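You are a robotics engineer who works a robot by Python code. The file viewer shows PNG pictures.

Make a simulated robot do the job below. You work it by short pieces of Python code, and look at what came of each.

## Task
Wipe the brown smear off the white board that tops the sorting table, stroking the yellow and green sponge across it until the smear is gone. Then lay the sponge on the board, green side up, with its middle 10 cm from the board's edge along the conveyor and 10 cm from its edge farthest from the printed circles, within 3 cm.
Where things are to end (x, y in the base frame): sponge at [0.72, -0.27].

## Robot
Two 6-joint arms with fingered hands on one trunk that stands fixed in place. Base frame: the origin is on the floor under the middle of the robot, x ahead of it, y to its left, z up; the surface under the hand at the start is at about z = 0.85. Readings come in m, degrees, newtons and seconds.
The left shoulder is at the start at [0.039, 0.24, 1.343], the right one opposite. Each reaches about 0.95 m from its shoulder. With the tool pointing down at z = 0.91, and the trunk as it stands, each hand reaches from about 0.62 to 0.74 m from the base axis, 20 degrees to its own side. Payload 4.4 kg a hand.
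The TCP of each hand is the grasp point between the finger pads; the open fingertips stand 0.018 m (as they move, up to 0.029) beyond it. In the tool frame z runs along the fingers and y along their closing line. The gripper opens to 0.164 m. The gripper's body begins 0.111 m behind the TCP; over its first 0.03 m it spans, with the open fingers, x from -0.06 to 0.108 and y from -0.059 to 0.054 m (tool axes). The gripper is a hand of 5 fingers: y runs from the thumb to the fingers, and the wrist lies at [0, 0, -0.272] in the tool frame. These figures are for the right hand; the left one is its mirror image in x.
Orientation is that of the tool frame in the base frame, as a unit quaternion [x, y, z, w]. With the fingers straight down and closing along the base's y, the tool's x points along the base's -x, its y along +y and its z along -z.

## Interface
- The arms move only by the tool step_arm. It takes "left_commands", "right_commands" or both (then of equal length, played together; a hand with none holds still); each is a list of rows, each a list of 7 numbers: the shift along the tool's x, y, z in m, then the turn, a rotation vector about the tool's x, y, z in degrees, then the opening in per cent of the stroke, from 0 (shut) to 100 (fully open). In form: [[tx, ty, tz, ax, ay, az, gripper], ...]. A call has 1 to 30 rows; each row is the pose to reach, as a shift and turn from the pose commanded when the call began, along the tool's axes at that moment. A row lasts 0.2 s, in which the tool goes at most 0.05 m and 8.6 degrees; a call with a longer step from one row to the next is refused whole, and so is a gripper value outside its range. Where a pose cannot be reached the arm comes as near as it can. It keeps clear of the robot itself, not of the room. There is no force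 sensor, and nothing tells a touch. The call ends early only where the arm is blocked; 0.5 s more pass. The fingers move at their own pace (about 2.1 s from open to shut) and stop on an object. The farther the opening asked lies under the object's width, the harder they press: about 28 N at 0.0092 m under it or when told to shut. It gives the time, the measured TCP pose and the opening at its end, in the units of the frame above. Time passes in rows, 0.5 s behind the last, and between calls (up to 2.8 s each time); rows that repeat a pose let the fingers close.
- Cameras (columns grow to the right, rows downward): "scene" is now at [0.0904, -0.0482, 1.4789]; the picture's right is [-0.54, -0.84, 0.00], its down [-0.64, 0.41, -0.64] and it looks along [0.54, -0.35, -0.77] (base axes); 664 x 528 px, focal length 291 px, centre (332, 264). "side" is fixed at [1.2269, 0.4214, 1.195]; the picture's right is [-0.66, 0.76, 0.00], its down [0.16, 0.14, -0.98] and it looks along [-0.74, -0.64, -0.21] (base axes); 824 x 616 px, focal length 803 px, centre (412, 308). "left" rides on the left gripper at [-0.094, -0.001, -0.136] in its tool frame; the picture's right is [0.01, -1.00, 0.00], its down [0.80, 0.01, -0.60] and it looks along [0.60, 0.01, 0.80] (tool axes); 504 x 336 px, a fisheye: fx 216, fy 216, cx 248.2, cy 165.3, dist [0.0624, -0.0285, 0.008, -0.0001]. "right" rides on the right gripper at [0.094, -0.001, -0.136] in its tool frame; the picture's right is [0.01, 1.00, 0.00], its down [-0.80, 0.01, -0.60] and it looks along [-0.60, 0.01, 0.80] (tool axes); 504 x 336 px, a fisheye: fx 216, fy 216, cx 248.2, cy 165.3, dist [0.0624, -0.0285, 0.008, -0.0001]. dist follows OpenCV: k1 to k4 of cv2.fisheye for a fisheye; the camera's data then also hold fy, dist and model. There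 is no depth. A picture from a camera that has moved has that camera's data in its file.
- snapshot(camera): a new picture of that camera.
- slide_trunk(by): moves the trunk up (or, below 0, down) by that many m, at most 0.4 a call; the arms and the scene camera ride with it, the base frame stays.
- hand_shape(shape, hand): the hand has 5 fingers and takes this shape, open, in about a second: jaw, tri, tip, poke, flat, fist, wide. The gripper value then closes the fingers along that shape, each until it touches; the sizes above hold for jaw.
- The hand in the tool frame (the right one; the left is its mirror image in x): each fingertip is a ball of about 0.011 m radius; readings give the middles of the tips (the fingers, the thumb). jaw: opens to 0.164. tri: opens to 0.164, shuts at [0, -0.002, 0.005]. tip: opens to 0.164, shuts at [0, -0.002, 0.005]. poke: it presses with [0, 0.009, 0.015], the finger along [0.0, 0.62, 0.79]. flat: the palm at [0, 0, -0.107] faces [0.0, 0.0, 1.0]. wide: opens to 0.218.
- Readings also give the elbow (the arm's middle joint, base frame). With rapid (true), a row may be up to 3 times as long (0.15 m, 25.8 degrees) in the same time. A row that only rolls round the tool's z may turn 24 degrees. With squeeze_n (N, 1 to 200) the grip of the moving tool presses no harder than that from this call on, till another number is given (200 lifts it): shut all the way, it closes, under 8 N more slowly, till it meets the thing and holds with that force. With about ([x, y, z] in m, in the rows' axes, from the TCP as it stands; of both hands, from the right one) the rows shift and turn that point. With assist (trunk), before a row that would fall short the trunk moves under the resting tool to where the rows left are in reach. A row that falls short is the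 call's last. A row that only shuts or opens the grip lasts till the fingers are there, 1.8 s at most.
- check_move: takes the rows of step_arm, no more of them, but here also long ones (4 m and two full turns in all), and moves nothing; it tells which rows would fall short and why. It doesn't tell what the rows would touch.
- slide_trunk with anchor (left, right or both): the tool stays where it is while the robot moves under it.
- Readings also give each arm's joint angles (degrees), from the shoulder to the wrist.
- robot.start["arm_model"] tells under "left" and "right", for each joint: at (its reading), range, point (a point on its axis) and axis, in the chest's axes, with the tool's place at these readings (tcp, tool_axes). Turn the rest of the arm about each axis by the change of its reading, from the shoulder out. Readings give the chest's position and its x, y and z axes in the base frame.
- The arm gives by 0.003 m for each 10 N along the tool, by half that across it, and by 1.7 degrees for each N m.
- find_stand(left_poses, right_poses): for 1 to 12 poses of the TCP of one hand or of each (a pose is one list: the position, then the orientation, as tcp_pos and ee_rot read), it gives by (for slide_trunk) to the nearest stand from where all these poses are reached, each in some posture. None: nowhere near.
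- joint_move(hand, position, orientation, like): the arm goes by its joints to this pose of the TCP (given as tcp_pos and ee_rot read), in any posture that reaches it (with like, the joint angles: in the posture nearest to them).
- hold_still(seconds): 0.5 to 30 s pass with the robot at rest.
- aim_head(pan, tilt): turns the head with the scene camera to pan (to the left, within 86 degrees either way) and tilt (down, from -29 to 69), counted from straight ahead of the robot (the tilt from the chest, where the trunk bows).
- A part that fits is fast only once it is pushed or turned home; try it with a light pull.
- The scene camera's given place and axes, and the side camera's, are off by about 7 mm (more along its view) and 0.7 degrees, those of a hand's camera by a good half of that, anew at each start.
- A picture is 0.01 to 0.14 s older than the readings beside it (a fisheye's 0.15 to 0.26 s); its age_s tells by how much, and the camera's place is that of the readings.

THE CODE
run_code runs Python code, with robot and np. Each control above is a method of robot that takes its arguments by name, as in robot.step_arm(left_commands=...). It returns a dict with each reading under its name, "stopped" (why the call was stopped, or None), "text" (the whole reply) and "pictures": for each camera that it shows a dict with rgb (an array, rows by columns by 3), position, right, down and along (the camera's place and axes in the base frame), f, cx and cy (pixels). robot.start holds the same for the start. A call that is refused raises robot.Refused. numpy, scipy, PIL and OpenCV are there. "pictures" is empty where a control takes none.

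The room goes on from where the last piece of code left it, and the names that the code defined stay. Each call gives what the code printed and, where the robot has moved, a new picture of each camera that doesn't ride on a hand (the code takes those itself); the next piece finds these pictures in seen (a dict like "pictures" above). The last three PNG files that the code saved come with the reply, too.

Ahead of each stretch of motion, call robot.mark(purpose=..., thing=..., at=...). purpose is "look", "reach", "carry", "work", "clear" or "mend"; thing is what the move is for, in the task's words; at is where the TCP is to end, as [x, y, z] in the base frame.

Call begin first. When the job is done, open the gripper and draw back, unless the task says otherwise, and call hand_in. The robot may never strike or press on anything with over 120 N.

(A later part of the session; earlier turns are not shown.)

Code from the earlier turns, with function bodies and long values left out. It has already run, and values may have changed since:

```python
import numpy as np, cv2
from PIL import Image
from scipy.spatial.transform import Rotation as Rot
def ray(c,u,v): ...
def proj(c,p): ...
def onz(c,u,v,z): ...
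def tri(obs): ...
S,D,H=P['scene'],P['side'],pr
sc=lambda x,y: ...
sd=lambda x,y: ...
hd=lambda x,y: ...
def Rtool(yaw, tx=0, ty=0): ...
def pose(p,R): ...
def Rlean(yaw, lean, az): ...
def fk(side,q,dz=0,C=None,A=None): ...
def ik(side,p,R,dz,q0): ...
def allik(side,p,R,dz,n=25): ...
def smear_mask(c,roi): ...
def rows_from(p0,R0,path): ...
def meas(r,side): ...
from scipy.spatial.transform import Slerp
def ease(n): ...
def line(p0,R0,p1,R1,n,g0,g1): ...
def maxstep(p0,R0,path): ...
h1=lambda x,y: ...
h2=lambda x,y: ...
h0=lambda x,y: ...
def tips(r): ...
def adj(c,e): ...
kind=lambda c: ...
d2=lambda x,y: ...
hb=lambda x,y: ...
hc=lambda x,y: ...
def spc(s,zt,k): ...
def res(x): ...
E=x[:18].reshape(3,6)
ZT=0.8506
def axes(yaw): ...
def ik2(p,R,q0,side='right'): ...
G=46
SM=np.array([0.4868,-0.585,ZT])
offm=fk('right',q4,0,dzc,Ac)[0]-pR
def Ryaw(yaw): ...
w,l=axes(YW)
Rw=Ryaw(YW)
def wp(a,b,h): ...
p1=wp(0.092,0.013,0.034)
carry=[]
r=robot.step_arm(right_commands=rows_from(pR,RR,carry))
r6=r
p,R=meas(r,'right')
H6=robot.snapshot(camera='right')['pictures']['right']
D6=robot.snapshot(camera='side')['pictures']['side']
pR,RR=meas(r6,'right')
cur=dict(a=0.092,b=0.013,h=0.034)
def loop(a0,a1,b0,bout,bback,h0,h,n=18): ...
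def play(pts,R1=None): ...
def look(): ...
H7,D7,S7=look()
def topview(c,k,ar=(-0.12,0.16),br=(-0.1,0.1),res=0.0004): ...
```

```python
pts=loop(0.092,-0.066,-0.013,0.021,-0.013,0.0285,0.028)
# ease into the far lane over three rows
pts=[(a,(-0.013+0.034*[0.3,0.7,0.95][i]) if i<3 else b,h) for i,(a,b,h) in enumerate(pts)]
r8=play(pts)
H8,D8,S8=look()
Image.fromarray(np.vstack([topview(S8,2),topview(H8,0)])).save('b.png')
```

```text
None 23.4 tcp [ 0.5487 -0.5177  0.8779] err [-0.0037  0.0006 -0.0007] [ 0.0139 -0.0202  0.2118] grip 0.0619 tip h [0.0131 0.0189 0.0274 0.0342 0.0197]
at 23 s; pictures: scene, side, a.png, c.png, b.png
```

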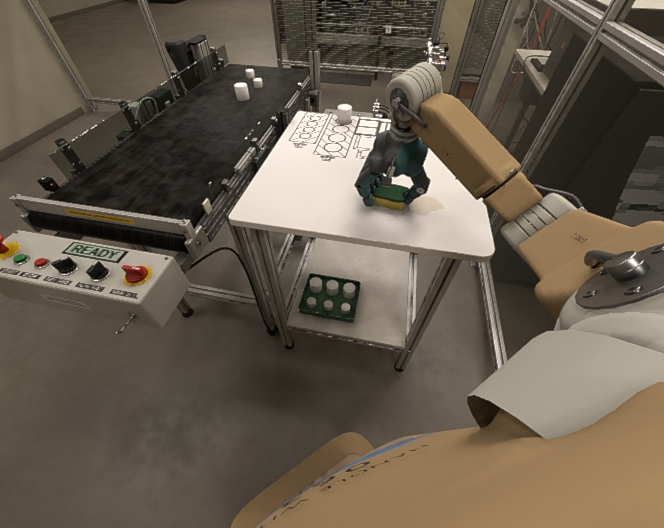

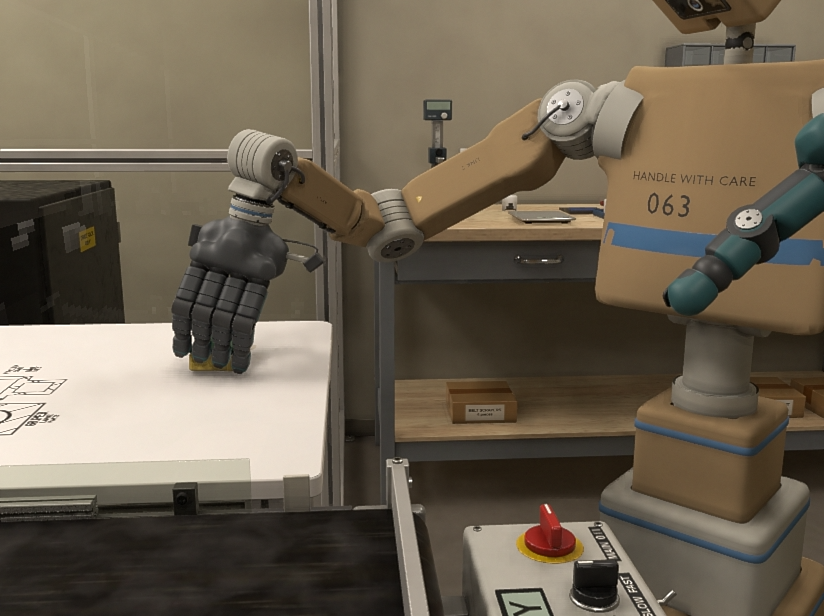

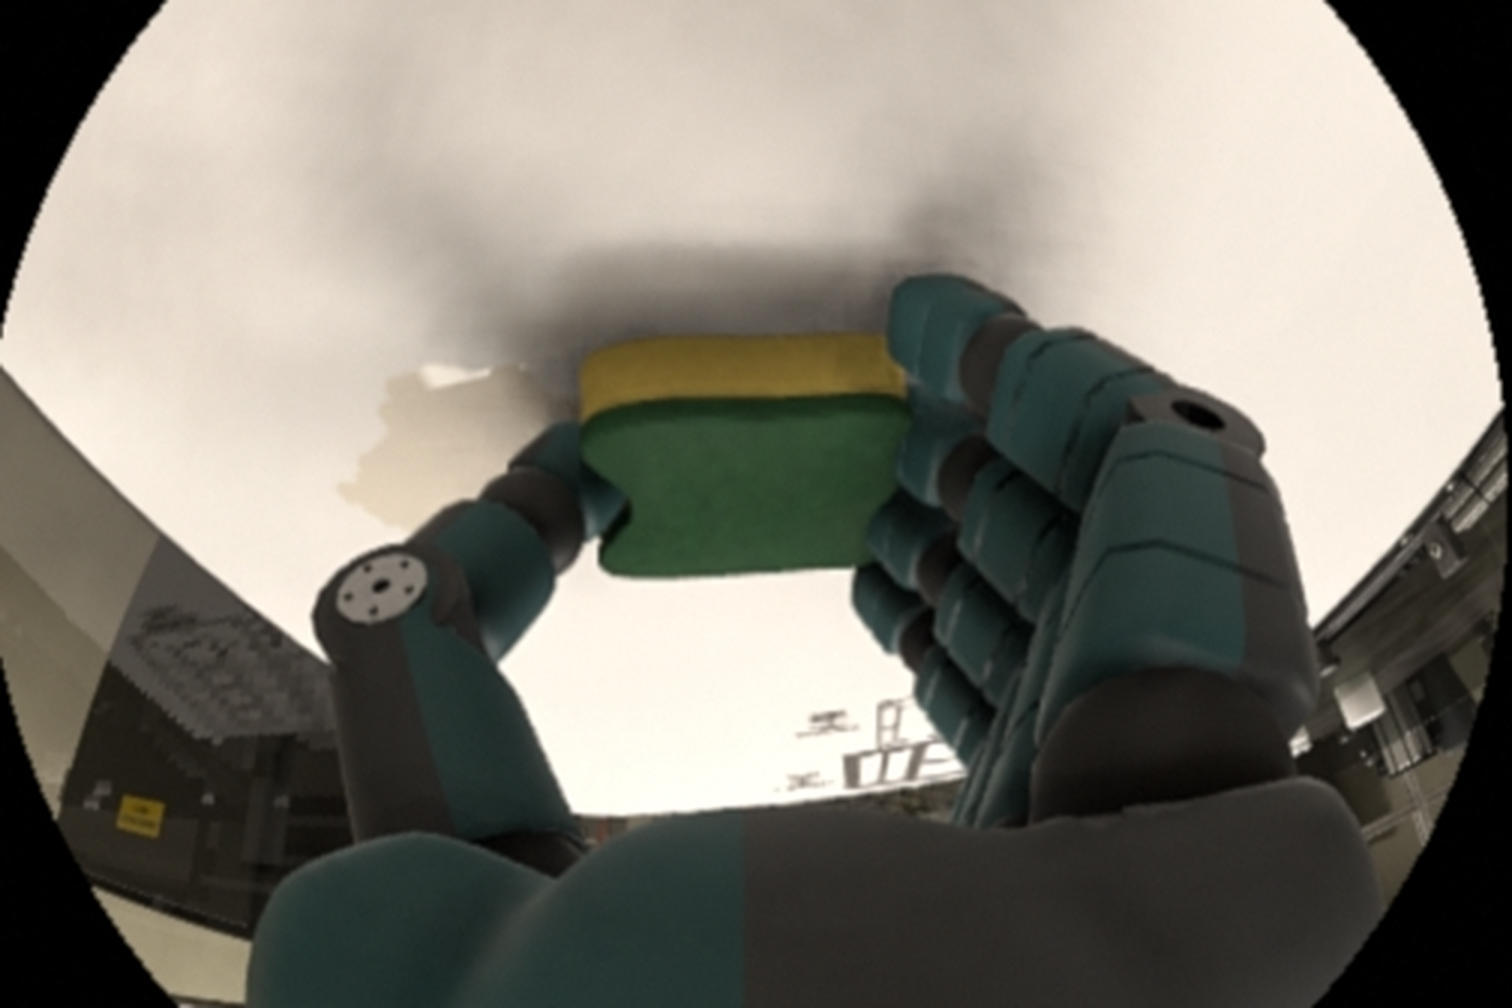

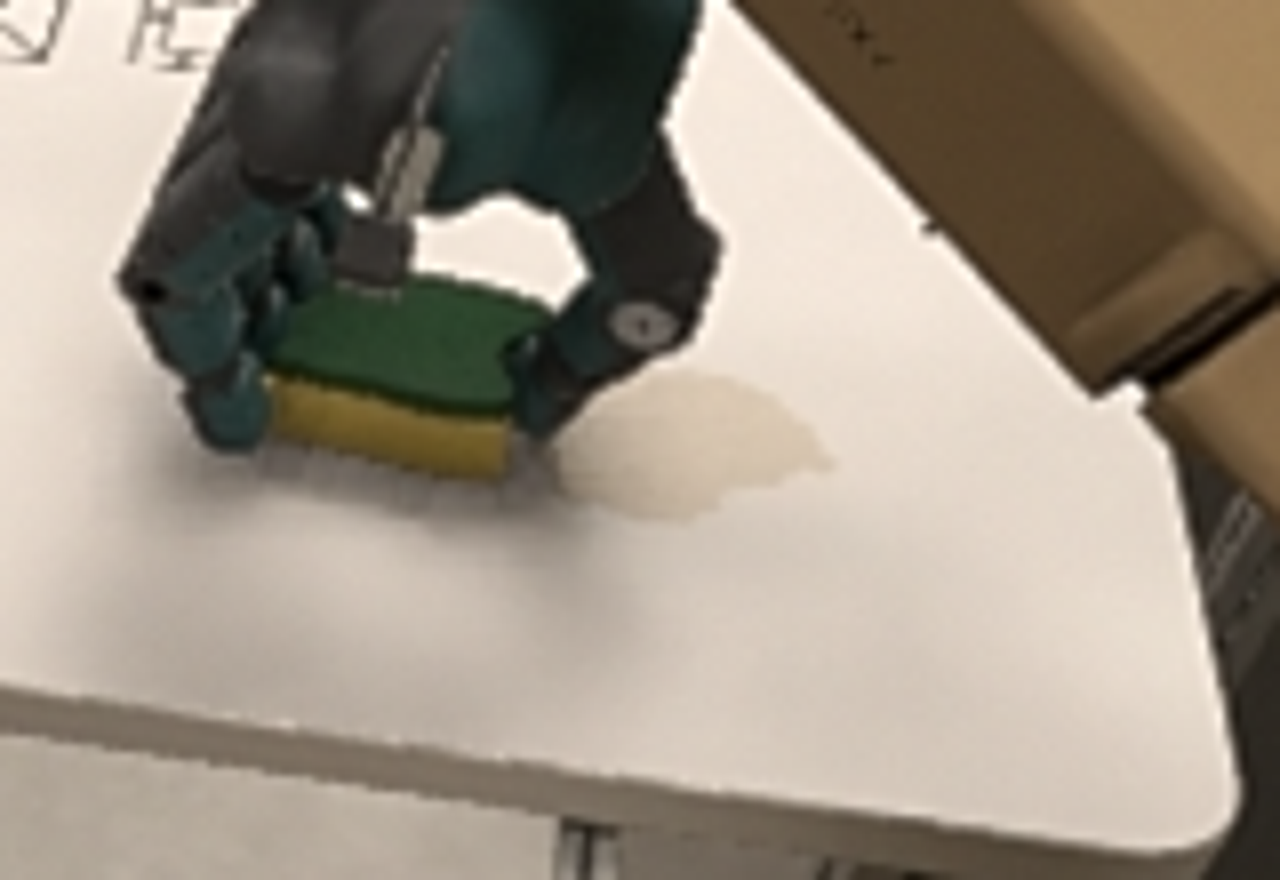

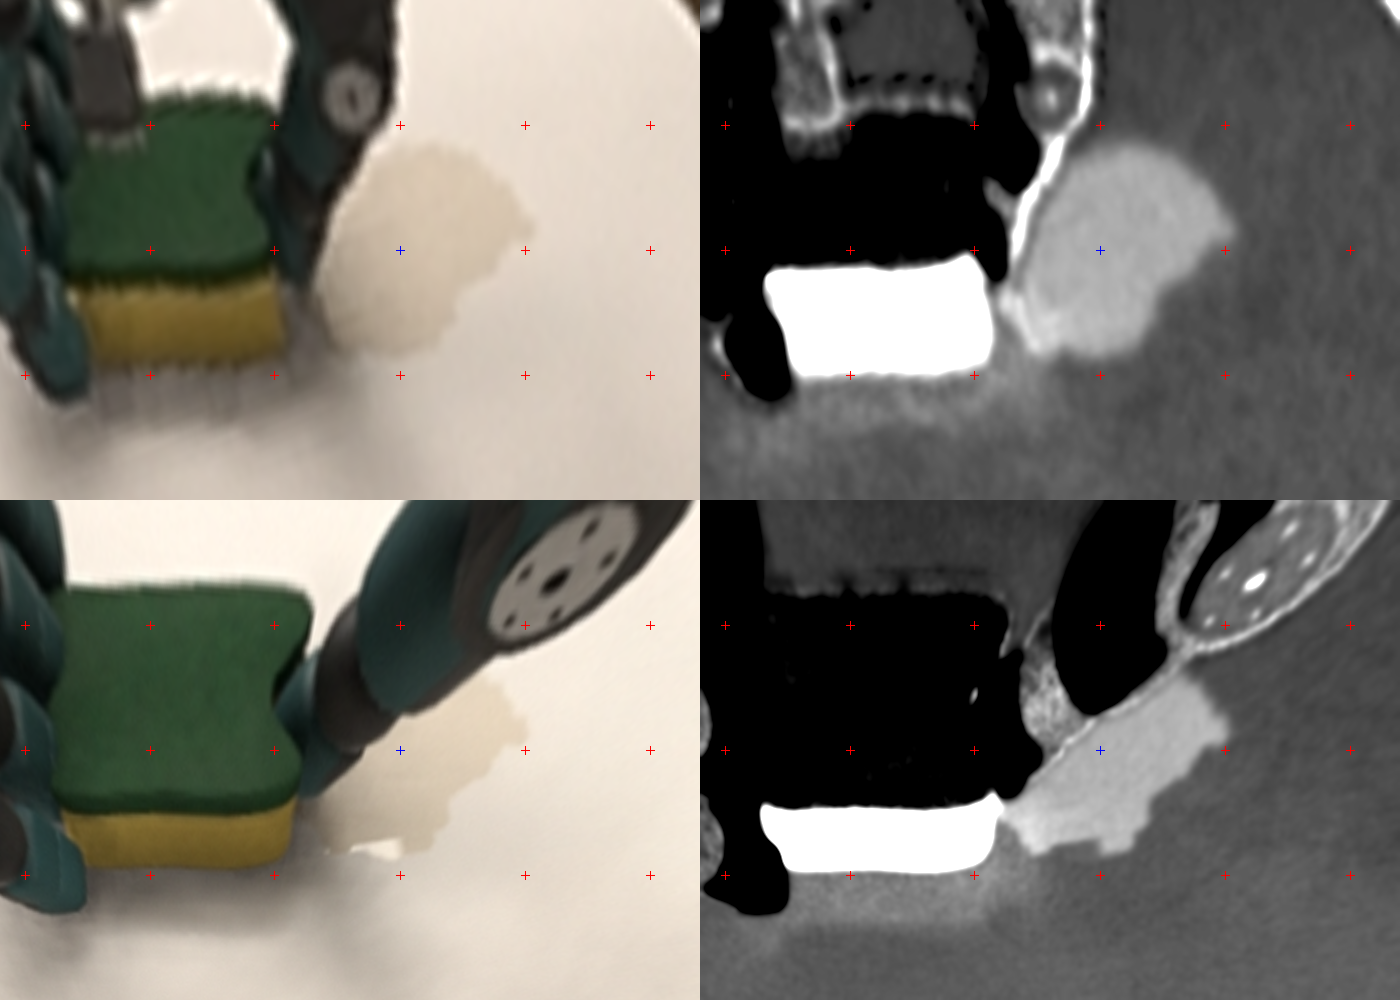

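```python
def samp(c,k,a,b,rad=0.005):
    ca=adj(c,E[k]); v=[]
    for da in np.linspace(-rad,rad,5):
        for db in np.linspace(-rad,rad,5):
            u=proj(ca,SM+(a+da)*l+(b+db)*w); v.append(cv2.getRectSubPix(c['rgb'].astype(np.float32),(1,1),(float(u[0]),float(u[1])))[0,0])
    return np.mean(v,0)
def tint(c,k,pts,ref=((-0.075,0.0),(-0.05,-0.04),(-0.07,0.03))):
    rf=np.mean([samp(c,k,*p) for p in ref],0); r0=np.log(rf[0]/rf[2])
    return np.array([np.log(samp(c,k,*p)[0]/samp(c,k,*p)[2])-r0 for p in pts])
PT=[(-0.012,0.032),(-0.012,0.02),(-0.012,0.008),(-0.012,-0.004),(-0.008,-0.016),(-0.005,-0.028),(-0.035,0.012),(0.012,0.0)]
S8b=robot.snapshot(camera='scene')['pictures']['scene']
for nm,c in (('S7',S7),('S8',S8),('S8b',S8b),('seen',seen['scene'])): print(nm,tint(c,2,PT),samp(c,2,-0.012,0),samp(c,2,-0.075,0))
for nm,c in (('H7',H7),('H8',H8)): print(nm,tint(c,0,PT[2:7]),samp(c,0,-0.012,0),samp(c,0,-0.075,0))
```

```text
S7 [0.1007 0.1029 0.1048 0.1051 0.1073 0.1128 0.1073 0.1061] [209.2749 190.1902 166.3541] [226.2404 213.2639 199.9533]
S8 [0.081  0.081  0.0818 0.0843 0.0873 0.0903 0.0841 0.086 ] [211.4241 193.5825 171.9648] [225.7903 212.8242 199.9747]
S8b [0.0802 0.0829 0.081  0.0829 0.0832 0.0859 0.0827 0.0813] [210.9478 193.205  171.8557] [226.0989 213.3129 199.6754]
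seen [0.0784 0.0833 0.0801 0.0815 0.0825 0.0888 0.0868 0.0849] [211.0293 193.2328 172.0872] [226.5564 213.1905 200.3973]
H7 [0.1092 0.1102 0.1121 0.113  0.108 ] [211.841  194.5621 170.4232] [236.0391 226.2617 212.5858]
H8 [0.0842 0.0874 0.0884 0.094  0.0899] [221.5672 204.9723 182.225 ] [242.9842 233.2452 218.7023]
at 23 s; pictures: none, as the robot has not moved
```

```python
robot.mark(purpose='look',thing='brown smear',at=[float(v) for v in r8['right_tcp_pos']])
r9=robot.hold_still(seconds=2.0); print(r9['t'],r9['right_tcp_pos'],r9['right_grip_width'])
for i in range(2):
    S9=robot.snapshot(camera='scene')['pictures']['scene']; print(tint(S9,2,PT))
H9=robot.snapshot(camera='right')['pictures']['right']; print(tint(H9,0,PT[2:7]))
Image.fromarray(np.vstack([topview(S9,2),topview(H9,0)])).save('b.png')
```

```text
25.4 [0.5488, -0.5177, 0.8781] 0.0619
[0.0729 0.0772 0.0759 0.0752 0.0754 0.0798 0.0767 0.0723]
[0.0716 0.0749 0.0746 0.0739 0.0752 0.0776 0.0757 0.0724]
[0.074  0.0785 0.0797 0.0851 0.0787]
at 25 s; pictures: scene, side, b.png
```

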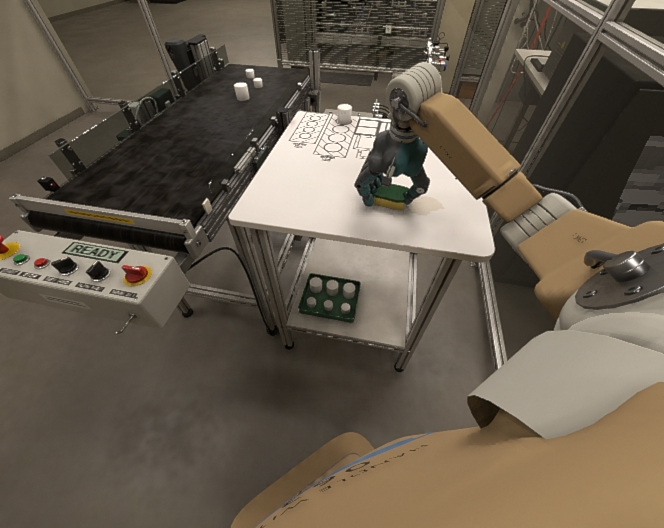

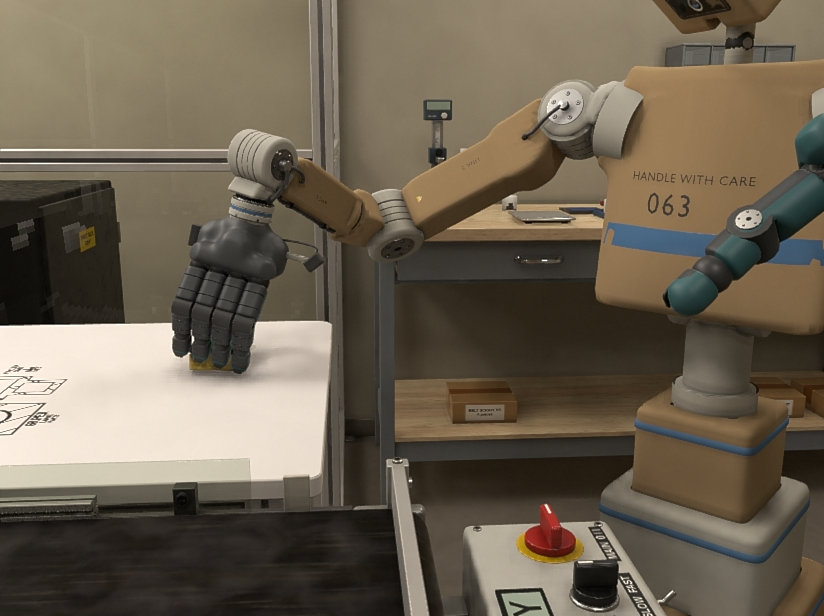

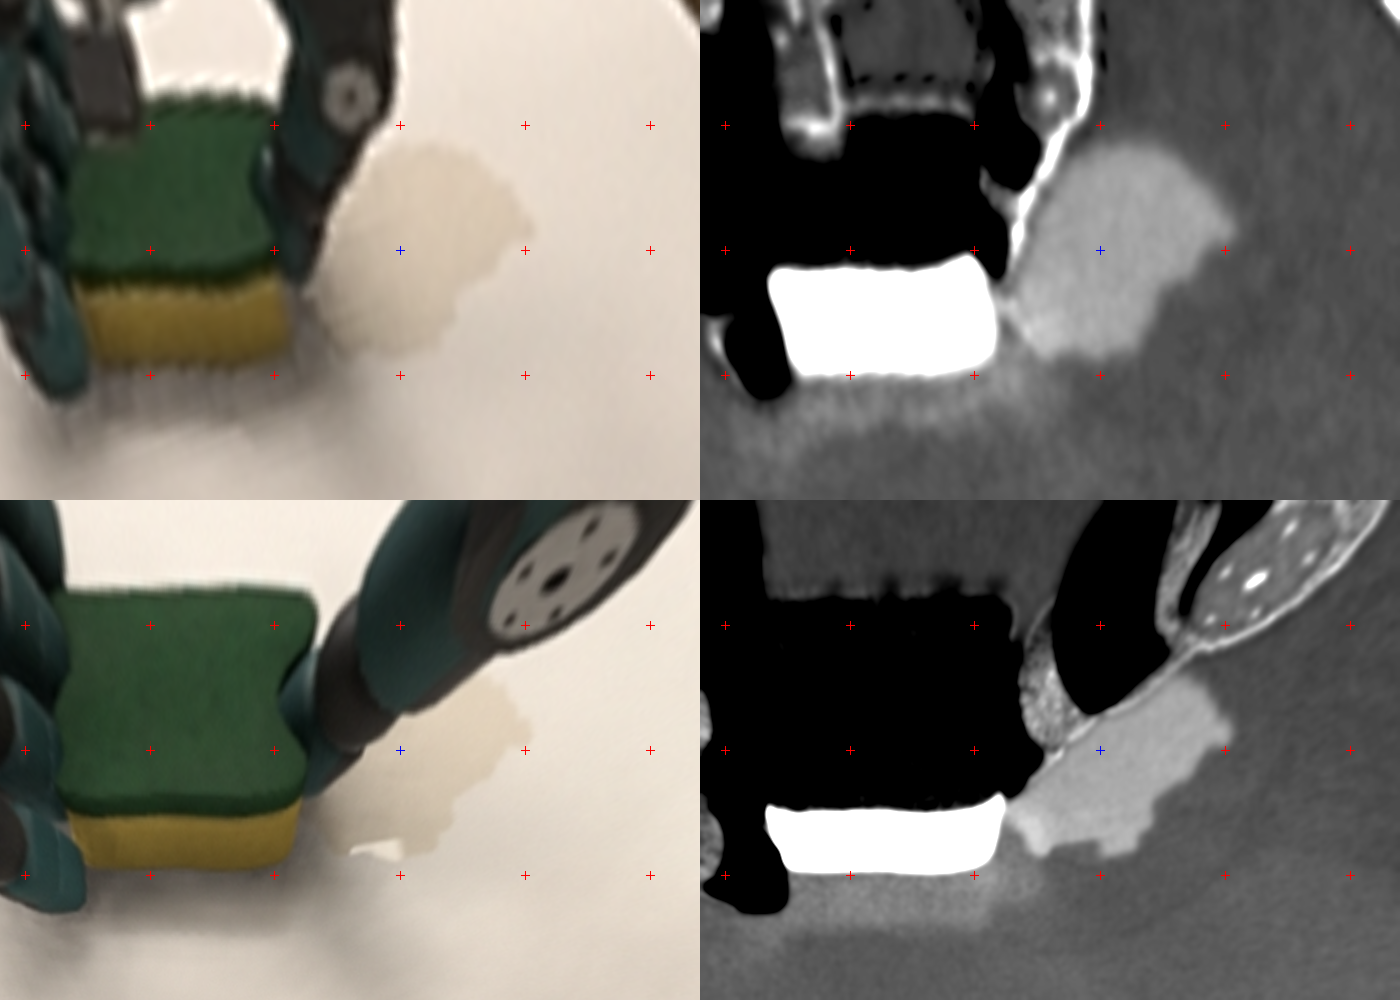

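```python
r10=robot.hold_still(seconds=20.0); print(r10['t'],r10['right_tcp_pos'],r10['right_grip_width'])
for i in range(2):
    S10=robot.snapshot(camera='scene')['pictures']['scene']; print(tint(S10,2,PT))
H10=robot.snapshot(camera='right')['pictures']['right']; print(tint(H10,0,PT[2:7]))
Image.fromarray(np.vstack([topview(S10,2),topview(H10,0)])).save('b.png')
```

```text
45.4 [0.5488, -0.5177, 0.8781] 0.0619
[0.0084 0.0082 0.0079 0.0079 0.0128 0.0138 0.0116 0.011 ]
[0.0038 0.0068 0.0106 0.0092 0.0109 0.0151 0.0069 0.0119]
[0.0066 0.013  0.0163 0.018  0.0051]
at 45 s; pictures: scene, side, b.png
```

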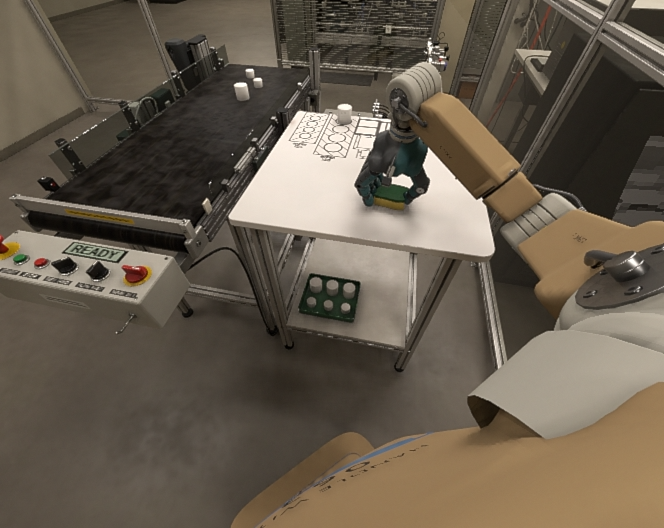

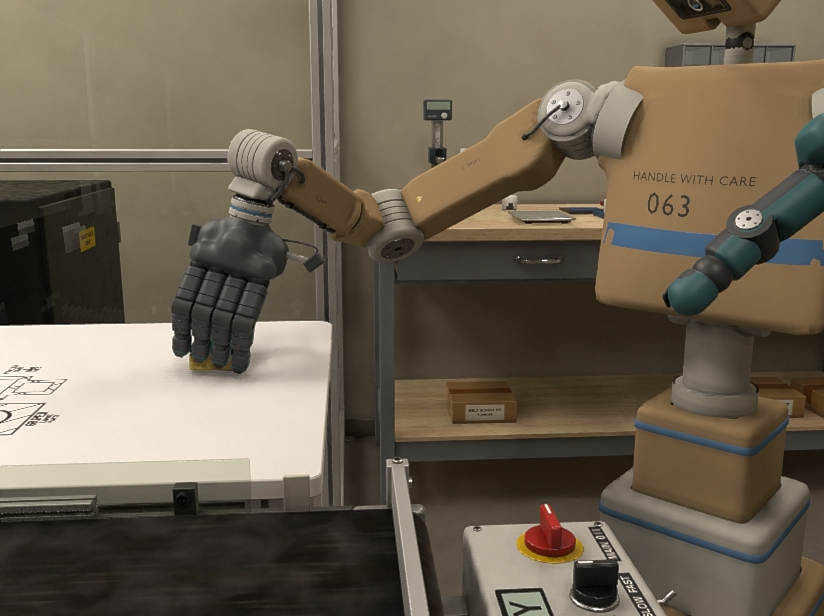

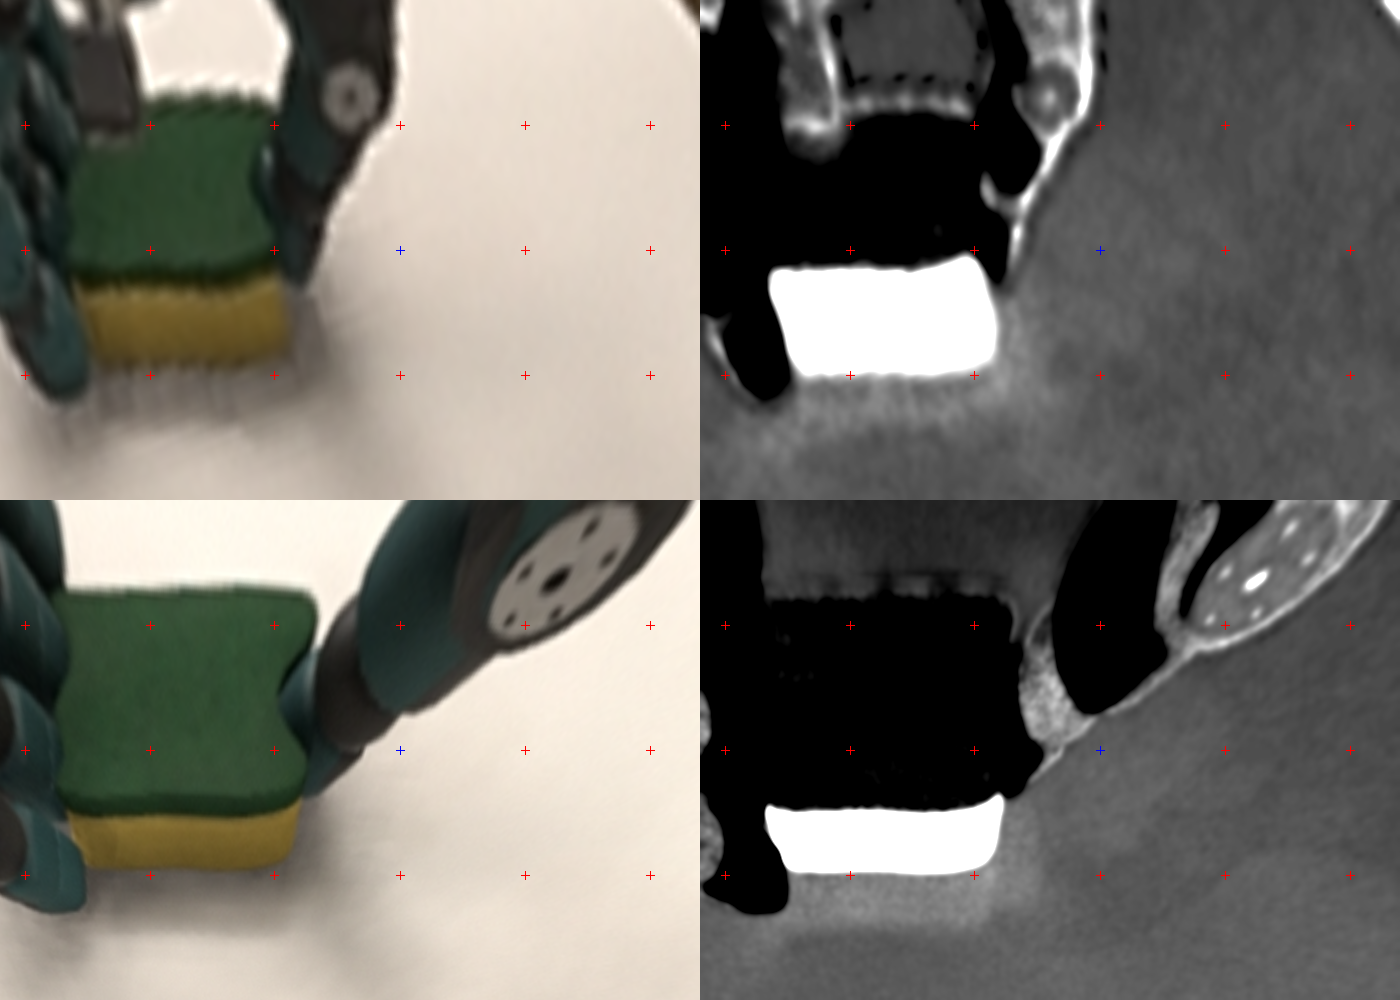

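```python
Sa=adj(S,E[2])
im=S['rgb'].astype(float).mean(-1)
def edge_pts(p0,p1,n=14):
    p0,p1=np.array(p0,float),np.array(p1,float); d=(p1-p0)/np.linalg.norm(p1-p0); nn=np.array([-d[1],d[0]]); out=[]
    for s in np.linspace(0.1,0.9,n):
        c=p0+(p1-p0)*s; ts=np.arange(-4,4.01,0.1)
        v=np.array([cv2.getRectSubPix(im.astype(np.float32),(1,1),tuple(map(float,c+t*nn)))[0,0] for t in ts])
        if v[0]<v[-1]: v=v[::-1]; ts=ts[::-1]
        k=np.argmax(v<v[:8].mean()-45); out.append(onz(Sa,*(c+ts[k]*nn),ZT)[:2])
    return np.array(out)
def fitl(p):
    c=p.mean(0); d=np.linalg.svd(p-c)[2][0]; return c,d
cA,dA=fitl(edge_pts(sc(100,655)[1:],sc(392,125)[1:])); cB,dB=fitl(edge_pts(sc(115,677)[1:],sc(1190,842)[1:]))
dA*=np.sign(dA[0]); dB*=-np.sign(dB[0])
t=np.linalg.solve(np.c_[dA,-dB],cB-cA); corner=cA+t[0]*dA; print(corner,dA,dB,'target',corner+0.1*dA+0.1*dB)
pc=wp(cur['a'],cur['b'],cur['h'])
TGT=np.array([0.718,-0.270,ZT])
for YP in (72,78):
    wP,lP=axes(YP); Rp=Ryaw(YP); pP=TGT-0.002*wP+[0,0,0.031]
    n=11; sl=Slerp([0,1],Rot.concatenate([Rw,Rp])); path=[]
    for i,s in enumerate(ease(n)):
        u=(i+1)/n; p=pc+(pP-pc)*s; p[2]+=0.04*np.sin(np.pi*u)**0.8 if u<1 else 0
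        path.append((p,sl(min(1,s)),G))
    print(YP,maxstep(pc,Rw,path),robot.check_move(right_commands=rows_from(pc,Rw,path))['text'])
    q=np.array(r10['right_joint angles'])
    for p,R,g in path:
        q,e=ik2(p+offm,R,q); print(p,np.round(q),round(e,4))
```

```text
[ 0.7145 -0.1282] [ 0.7102 -0.704 ] [-0.6996 -0.7145] target [ 0.7156 -0.27  ]
72 (np.float64(0.03652390560470964), np.float64(4.484846989900995)) every row is in reach
right fingertips at the last pose, as now bent (base frame): [[0.686, -0.215, 0.869], [0.712, -0.224, 0.876], [0.738, -0.233, 0.883], [0.765, -0.242, 0.89], [0.698, -0.313, 0.877]]
[ 0.5545 -0.5151  0.8932] [  29.   53.    0.   93. -135.  108.  152.] 0.0
[ 0.5659 -0.4978  0.9033] [  32.   51.    0.   93. -137.  110.  150.] 0.0
[ 0.5849 -0.4689  0.9112] [  35.   46.    0.   92. -141.  113.  146.] 0.0
[ 0.6048 -0.4387  0.9166] [  39.   42.    0.   91. -144.  114.  142.] 0.0
[ 0.6246 -0.4085  0.9196] [  42.   37.    0.   88. -148.  115.  137.] 0.0
[ 0.6444 -0.3783  0.92  ] [  45.   33.    0.   86. -152.  115.  133.] 0.0
[ 0.6643 -0.3482  0.9177] [  48.   29.    0.   82. -155.  114.  128.] 0.0
[ 0.6841 -0.318   0.913 ] [  51.   25.    0.   78. -158.  112.  124.] 0.0
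[ 0.703  -0.2892  0.9058] [  53.   22.    0.   73. -160.  109.  120.] 0.0
[ 0.7142 -0.2723  0.8961] [  55.   20.    0.   69. -162.  106.  117.] 0.0
[ 0.7161 -0.2694  0.8816] [  54.   19.    0.   68. -162.  105.  117.] 0.0
78 (np.float64(0.03650009088730379), np.float64(5.212119474749801)) every row is in reach
right fingertips at the last pose, as now bent (base frame): [[0.68, -0.219, 0.869], [0.708, -0.225, 0.876], [0.734, -0.231, 0.883], [0.762, -0.237, 0.89], [0.702, -0.315, 0.877]]
[ 0.5545 -0.5151  0.8932] [  29.   53.    0.   93. -135.  108.  152.] 0.0
[ 0.5659 -0.4978  0.9033] [  32.   51.    0.   93. -137.  110.  150.] 0.0
[ 0.5849 -0.4689  0.9112] [  35.   47.    0.   92. -140.  112.  145.] 0.0
[ 0.6047 -0.4388  0.9166] [  39.   42.    0.   91. -144.  114.  140.] 0.0
[ 0.6246 -0.4086  0.9196] [  42.   38.    0.   88. -147.  114.  135.] 0.0
[ 0.6444 -0.3785  0.92  ] [  45.   34.    0.   86. -150.  114.  130.] 0.0
[ 0.6643 -0.3483  0.9177] [  48.   30.    0.   82. -153.  113.  124.] 0.0
[ 0.6841 -0.3182  0.913 ] [  51.   26.    0.   78. -156.  111.  119.] 0.0
[ 0.703  -0.2894  0.9058] [  53.   22.    0.   73. -158.  108.  114.] 0.0
[ 0.7141 -0.2725  0.8961] [  54.   20.    0.   69. -160.  106.  111.] 0.0
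[ 0.716  -0.2696  0.8816] [  54.   20.    0.   68. -160.  104.  111.] 0.0
at 45 s; pictures: scene, side
```

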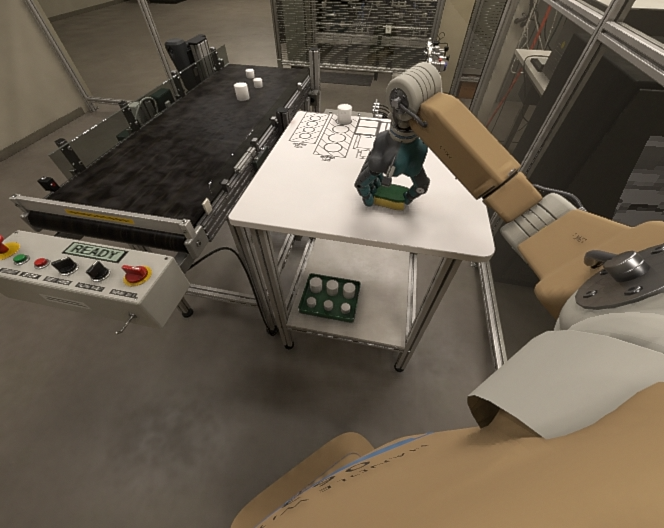

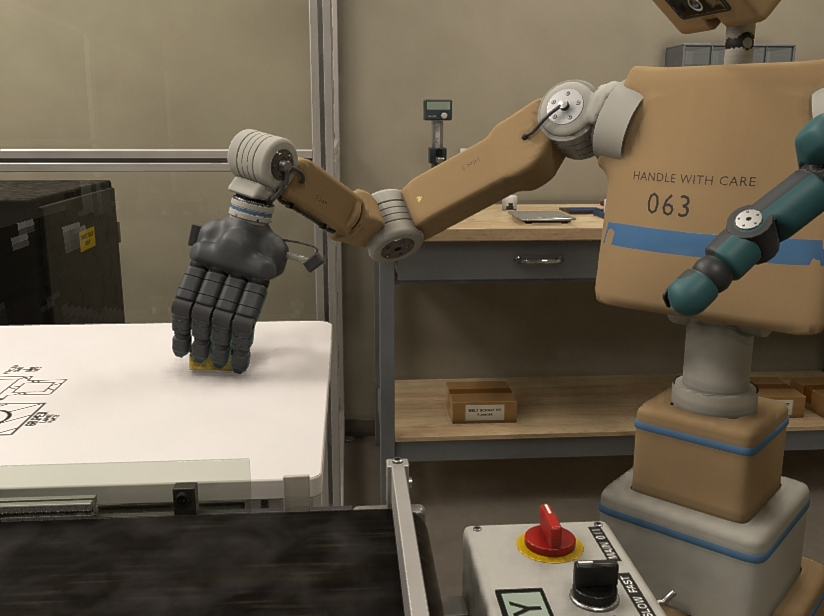

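```python
path=[]
for i,s in enumerate(ease(n)):
    u=(i+1)/n; p=pc+(pP-pc)*s+0.025*np.sin(np.pi*s)*np.array([0.85,-0.53,0]); p[2]+=0.038*np.sin(np.pi*u)**0.8 if u<1 else 0
    path.append((p,sl(min(1,s)),G))
rows=rows_from(pc,Rw,path); c=robot.check_move(right_commands=rows); print(maxstep(pc,Rw,path),c['text'])
assert 'every row' in c['text']
robot.mark(purpose='carry',thing='yellow and green sponge',at=[float(v) for v in pP])
r=robot.step_arm(right_commands=rows); r11=r; print(r['text'],r['stopped'])
p,R=meas(r,'right'); print('err',p-pP,(Rp.inv()*R).as_rotvec(degrees=True),'tip h',tips(r)[:,2]-ZT)
H11=robot.snapshot(camera='right')['pictures']['right']; D11=robot.snapshot(camera='side')['pictures']['side']; S11=robot.snapshot(camera='scene')['pictures']['scene']
Image.fromarray(H11['rgb']).resize((1512,1008),Image.LANCZOS).save('a.png')
Image.fromarray(D11['rgb'][300:520,40:360]).resize((1280,880),Image.BICUBIC).save('b.png')
Image.fromarray(np.vstack([topview(S11,2,ar=(-0.12,0.18)),topview(D11,1,ar=(-0.12,0.18))])).save('c.png')
```

```text
(np.float64(0.037192446554016885), np.float64(5.212119474749801)) every row is in reach
right fingertips at the last pose, as now bent (base frame): [[0.68, -0.219, 0.869], [0.708, -0.225, 0.876], [0.734, -0.231, 0.883], [0.762, -0.237, 0.89], [0.702, -0.315, 0.877]]
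t: 48.1
left_tcp_pos: [0.6553, 0.2958, 1.0706]
left_ee_rot: [0.003, 0.923, -0.003, 0.385]
left_grip_width: 0.1637
left_shape: jaw
left_fingertips: [[-0.0433, 0.0926, 0.006], [-0.0141, 0.0925, 0.006], [0.0145, 0.0931, 0.0062], [0.0435, 0.0924, 0.0055], [-0.0004, -0.0971, 0.0029]]
left_joint angles: [42.9, 36.0, 0.0, 114.6, 31.8, -105.1, 114.1]
left_elbow: [0.2892, 0.417, 1.0111]
right_tcp_pos: [0.7148, -0.2681, 0.8849]
right_ee_rot: [0.104, 0.986, 0.016, 0.126]
right_grip_width: 0.0613
right_shape: tri
right_fingertips: [[0.044, 0.0409, 0.0075], [0.0141, 0.0423, 0.0079], [-0.0142, 0.0421, 0.0062], [-0.043, 0.0412, 0.0072], [0.0009, -0.0474, 0.0045]]
right_joint angles: [53.1, 19.5, 0.0, 69.7, -160.8, 104.6, 110.9]
right_elbow: [0.3419, -0.3089, 1.018]
right joints allow a turn about the tool's z of: [60.0, -280.0]
trunk travel left (down, up): [-0.448, 0.294]
chest position: [0.0178, 0.0001, 1.195]
chest axes: [[0.9991, 0.0, -0.0427], [0.0, 1.0, -0.0005], [0.0427, 0.0005, 0.9991]]
head pan, tilt: [-32.9, 49.6] None
err [-0.0012  0.0015  0.0033] [ 0.2614 -0.306  -0.0334] tip h [0.0186 0.0256 0.0342 0.0403 0.027 ]
at 48 s; pictures: scene, side, a.png, b.png, c.png
```

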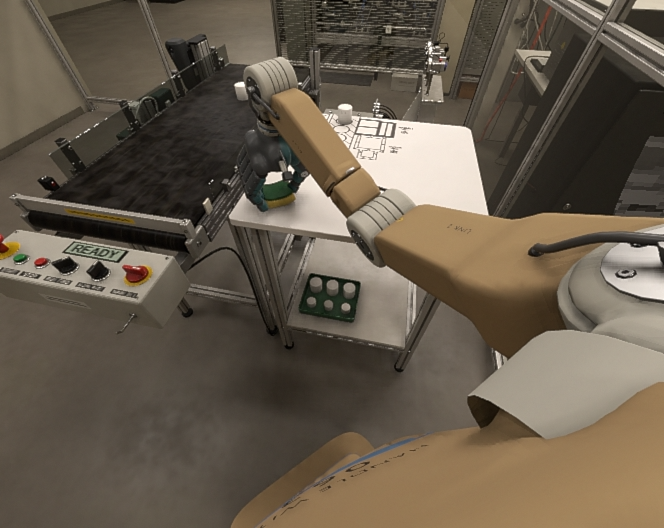

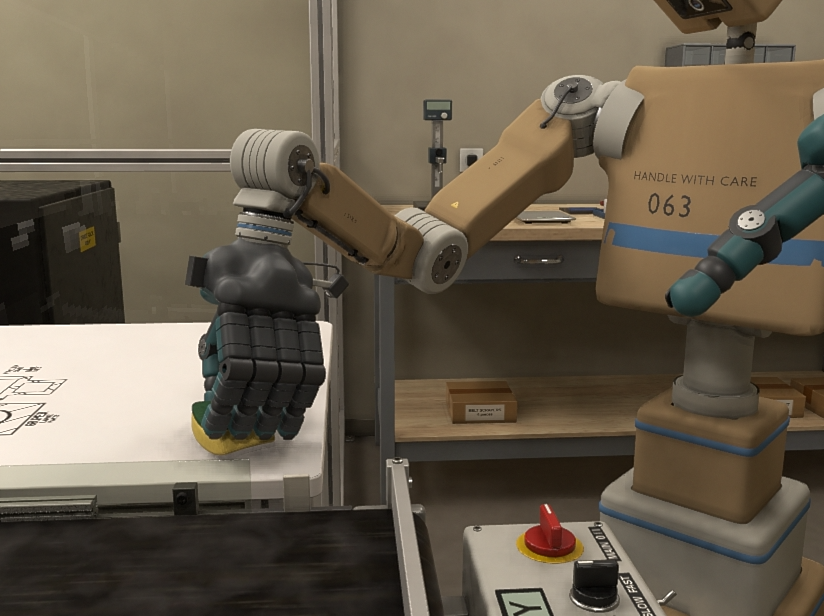

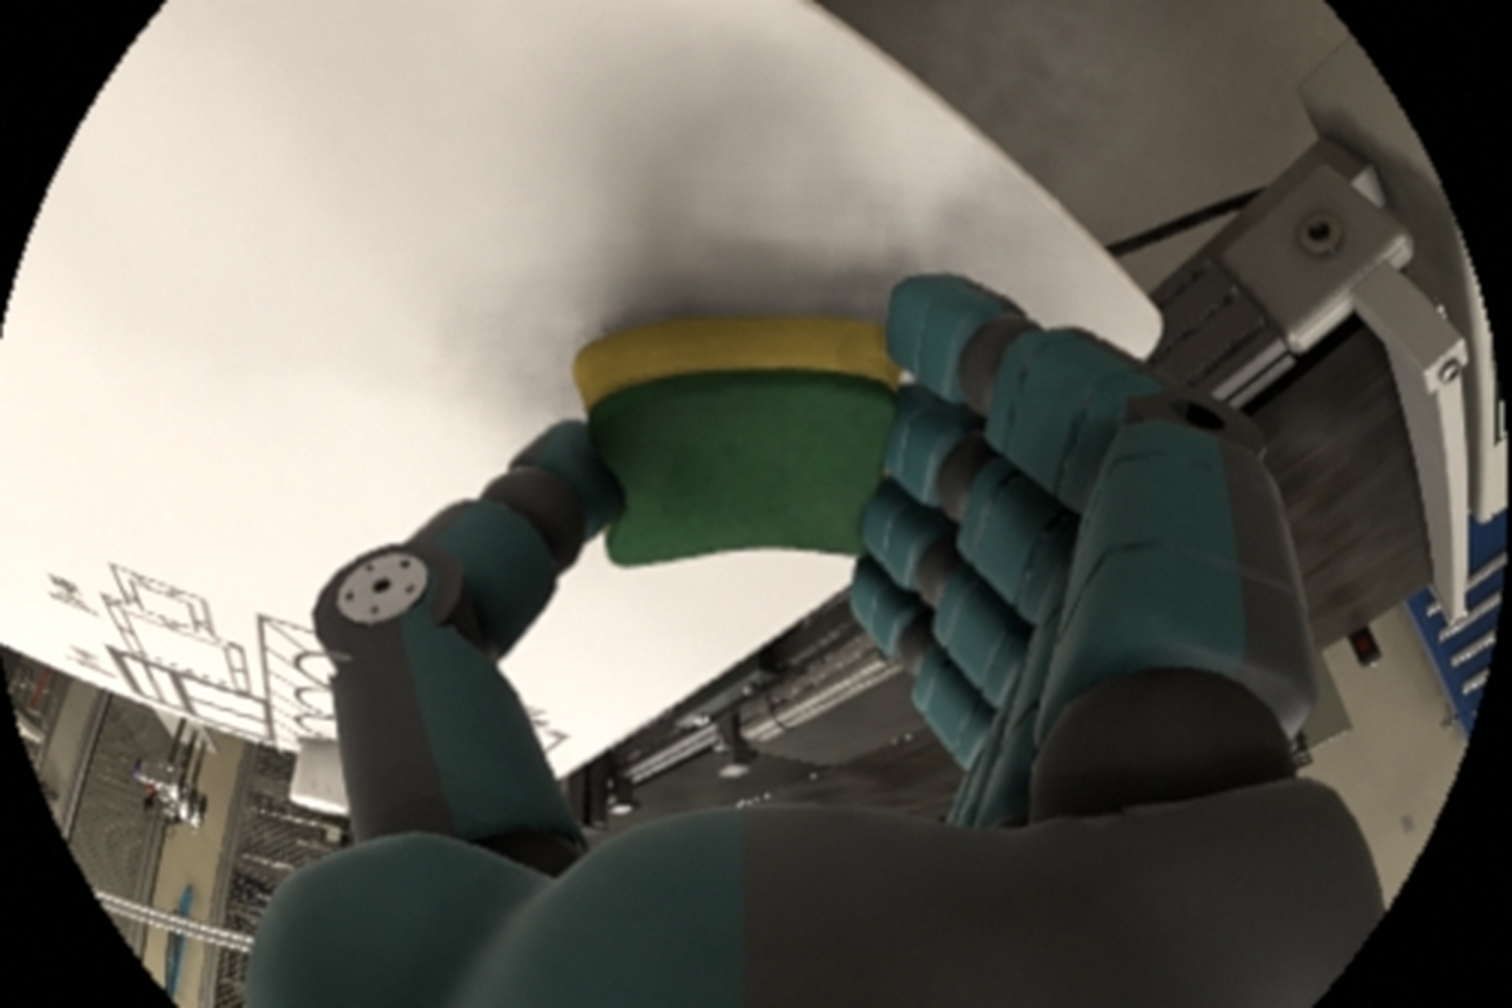

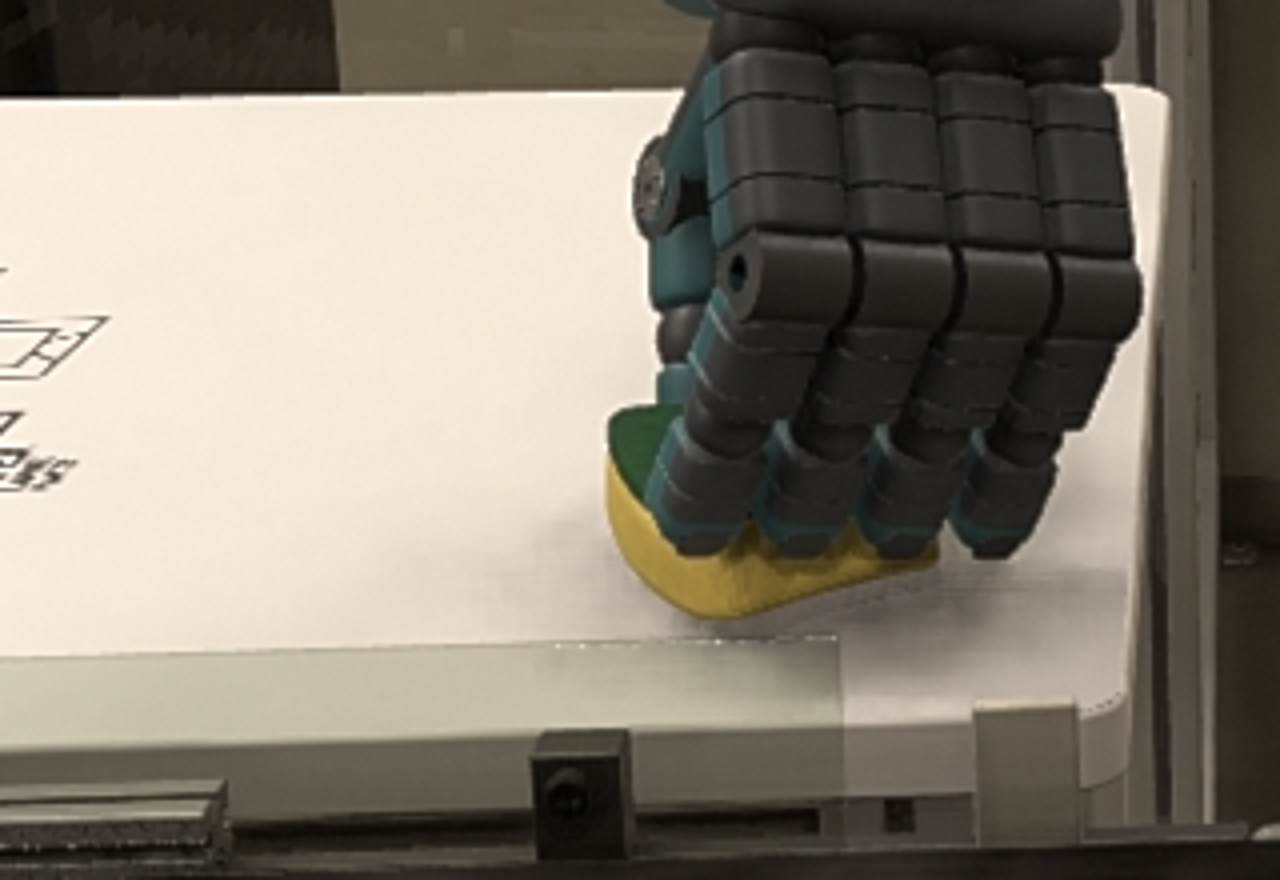

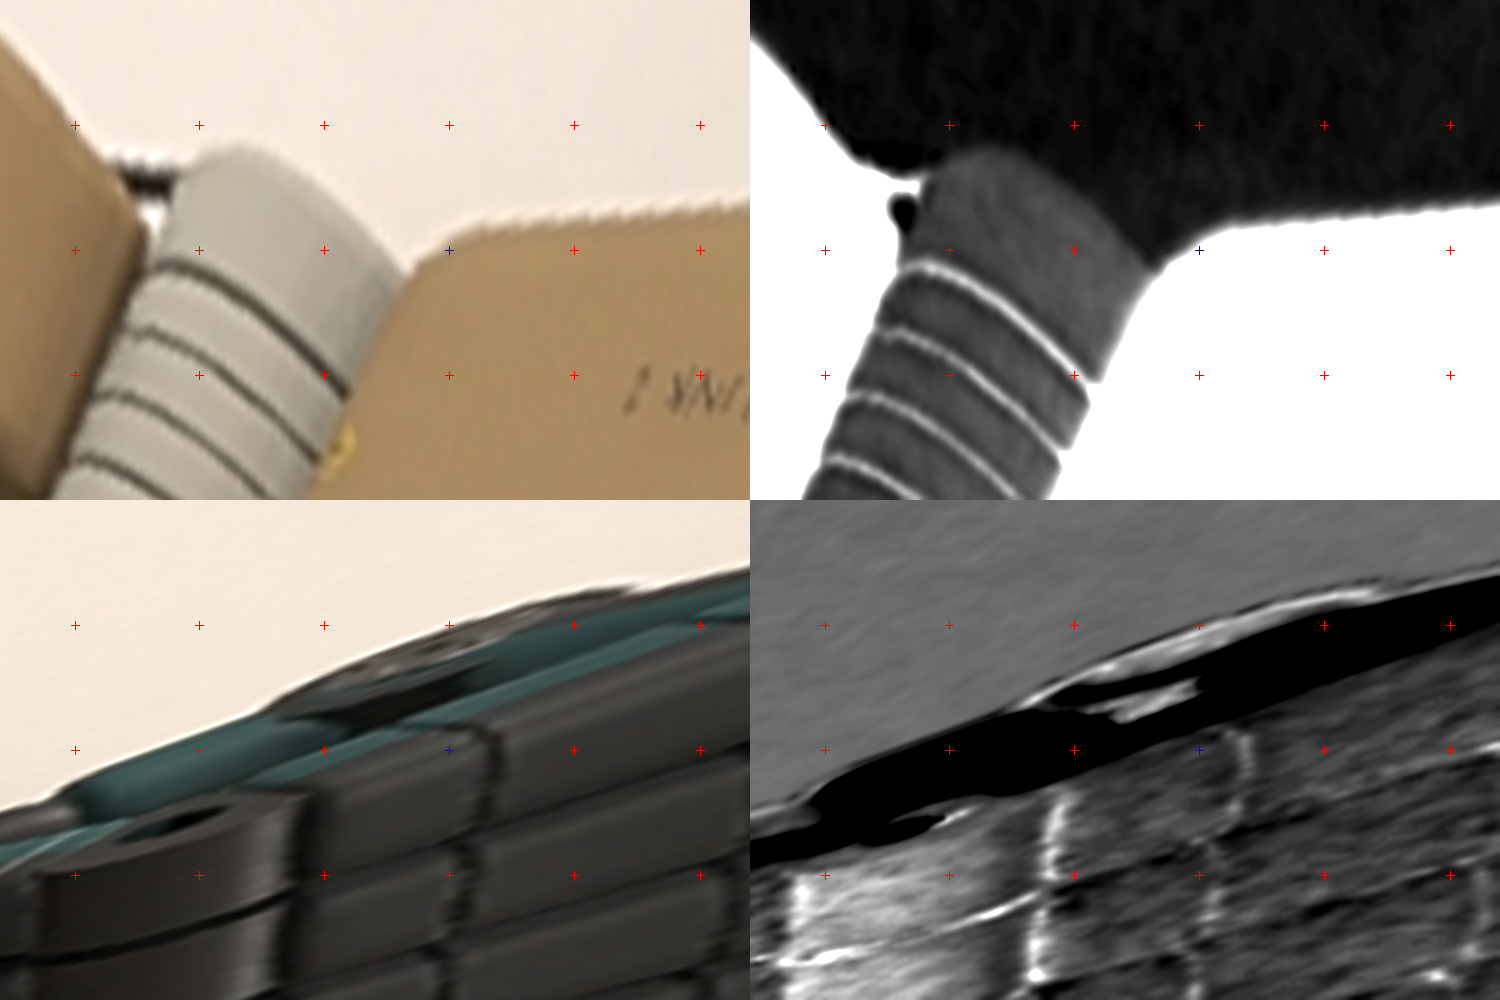

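```python
Image.fromarray(topview(H11,0,ar=(-0.1,0.22))).save('a.png')
pE=pP+[-0.012,-0.012,0.135]; RE=Rlean(78,28,0)
n=7; sl=Slerp([0,1],Rot.concatenate([Rp,RE]))
ret=[(pP+[0,0,-0.0015],Rp,56),(pP+[0,0,-0.002],Rp,66),(pP+[0,0,-0.002],Rp,74)]
for s in ease(n):
    p=pP+(pE-pP)*[s*s,s*s,s]; ret.append((p,sl(min(1,s**1.5)),78+22*s))
rowsE=rows_from(pP,Rp,ret); print(maxstep(pP,Rp,ret),robot.check_move(right_commands=rowsE)['text'])
q=np.array(r11['right_joint angles'])
for p,R,g in ret:
    q,e=ik2(p+offm,R,q); print(p,np.round(q),round(e,4),round(g))
```

```text
(np.float64(0.026100706062975595), np.float64(3.255088155684166)) every row is in reach
right fingertips at the last pose, as now bent (base frame): [[0.671, -0.231, 0.996], [0.696, -0.236, 1.01], [0.72, -0.242, 1.023], [0.745, -0.249, 1.036], [0.691, -0.326, 1.011]]
[ 0.716  -0.2696  0.8801] [  54.   20.    0.   68. -160.  104.  111.] 0.0 56
[ 0.716  -0.2696  0.8796] [  54.   20.    0.   68. -160.  104.  111.] 0.0 66
[ 0.716  -0.2696  0.8796] [  54.   20.    0.   68. -160.  104.  111.] 0.0 74
[ 0.716  -0.2696  0.8876] [  54.   20.    0.   69. -160.  105.  111.] 0.0 79
[ 0.7155 -0.2701  0.9108] [  55.   21.    0.   71. -159.  107.  112.] 0.0 83
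[ 0.7141 -0.2716  0.9365] [  55.   22.    0.   75. -158.  109.  113.] 0.0 87
[ 0.7118 -0.2739  0.9622] [  55.   23.    0.   79. -157.  110.  114.] 0.0 91
[ 0.7086 -0.277   0.9879] [  55.   25.    0.   84. -156.  111.  115.] 0.0 95
[ 0.705  -0.2806  1.0109] [  54.   26.    0.   88. -155.  111.  116.] 0.0 99
[ 0.704  -0.2816  1.0166] [  54.   26.    0.   89. -155.  111.  117.] 0.0 100
at 48 s; pictures: scene, side, a.png
```

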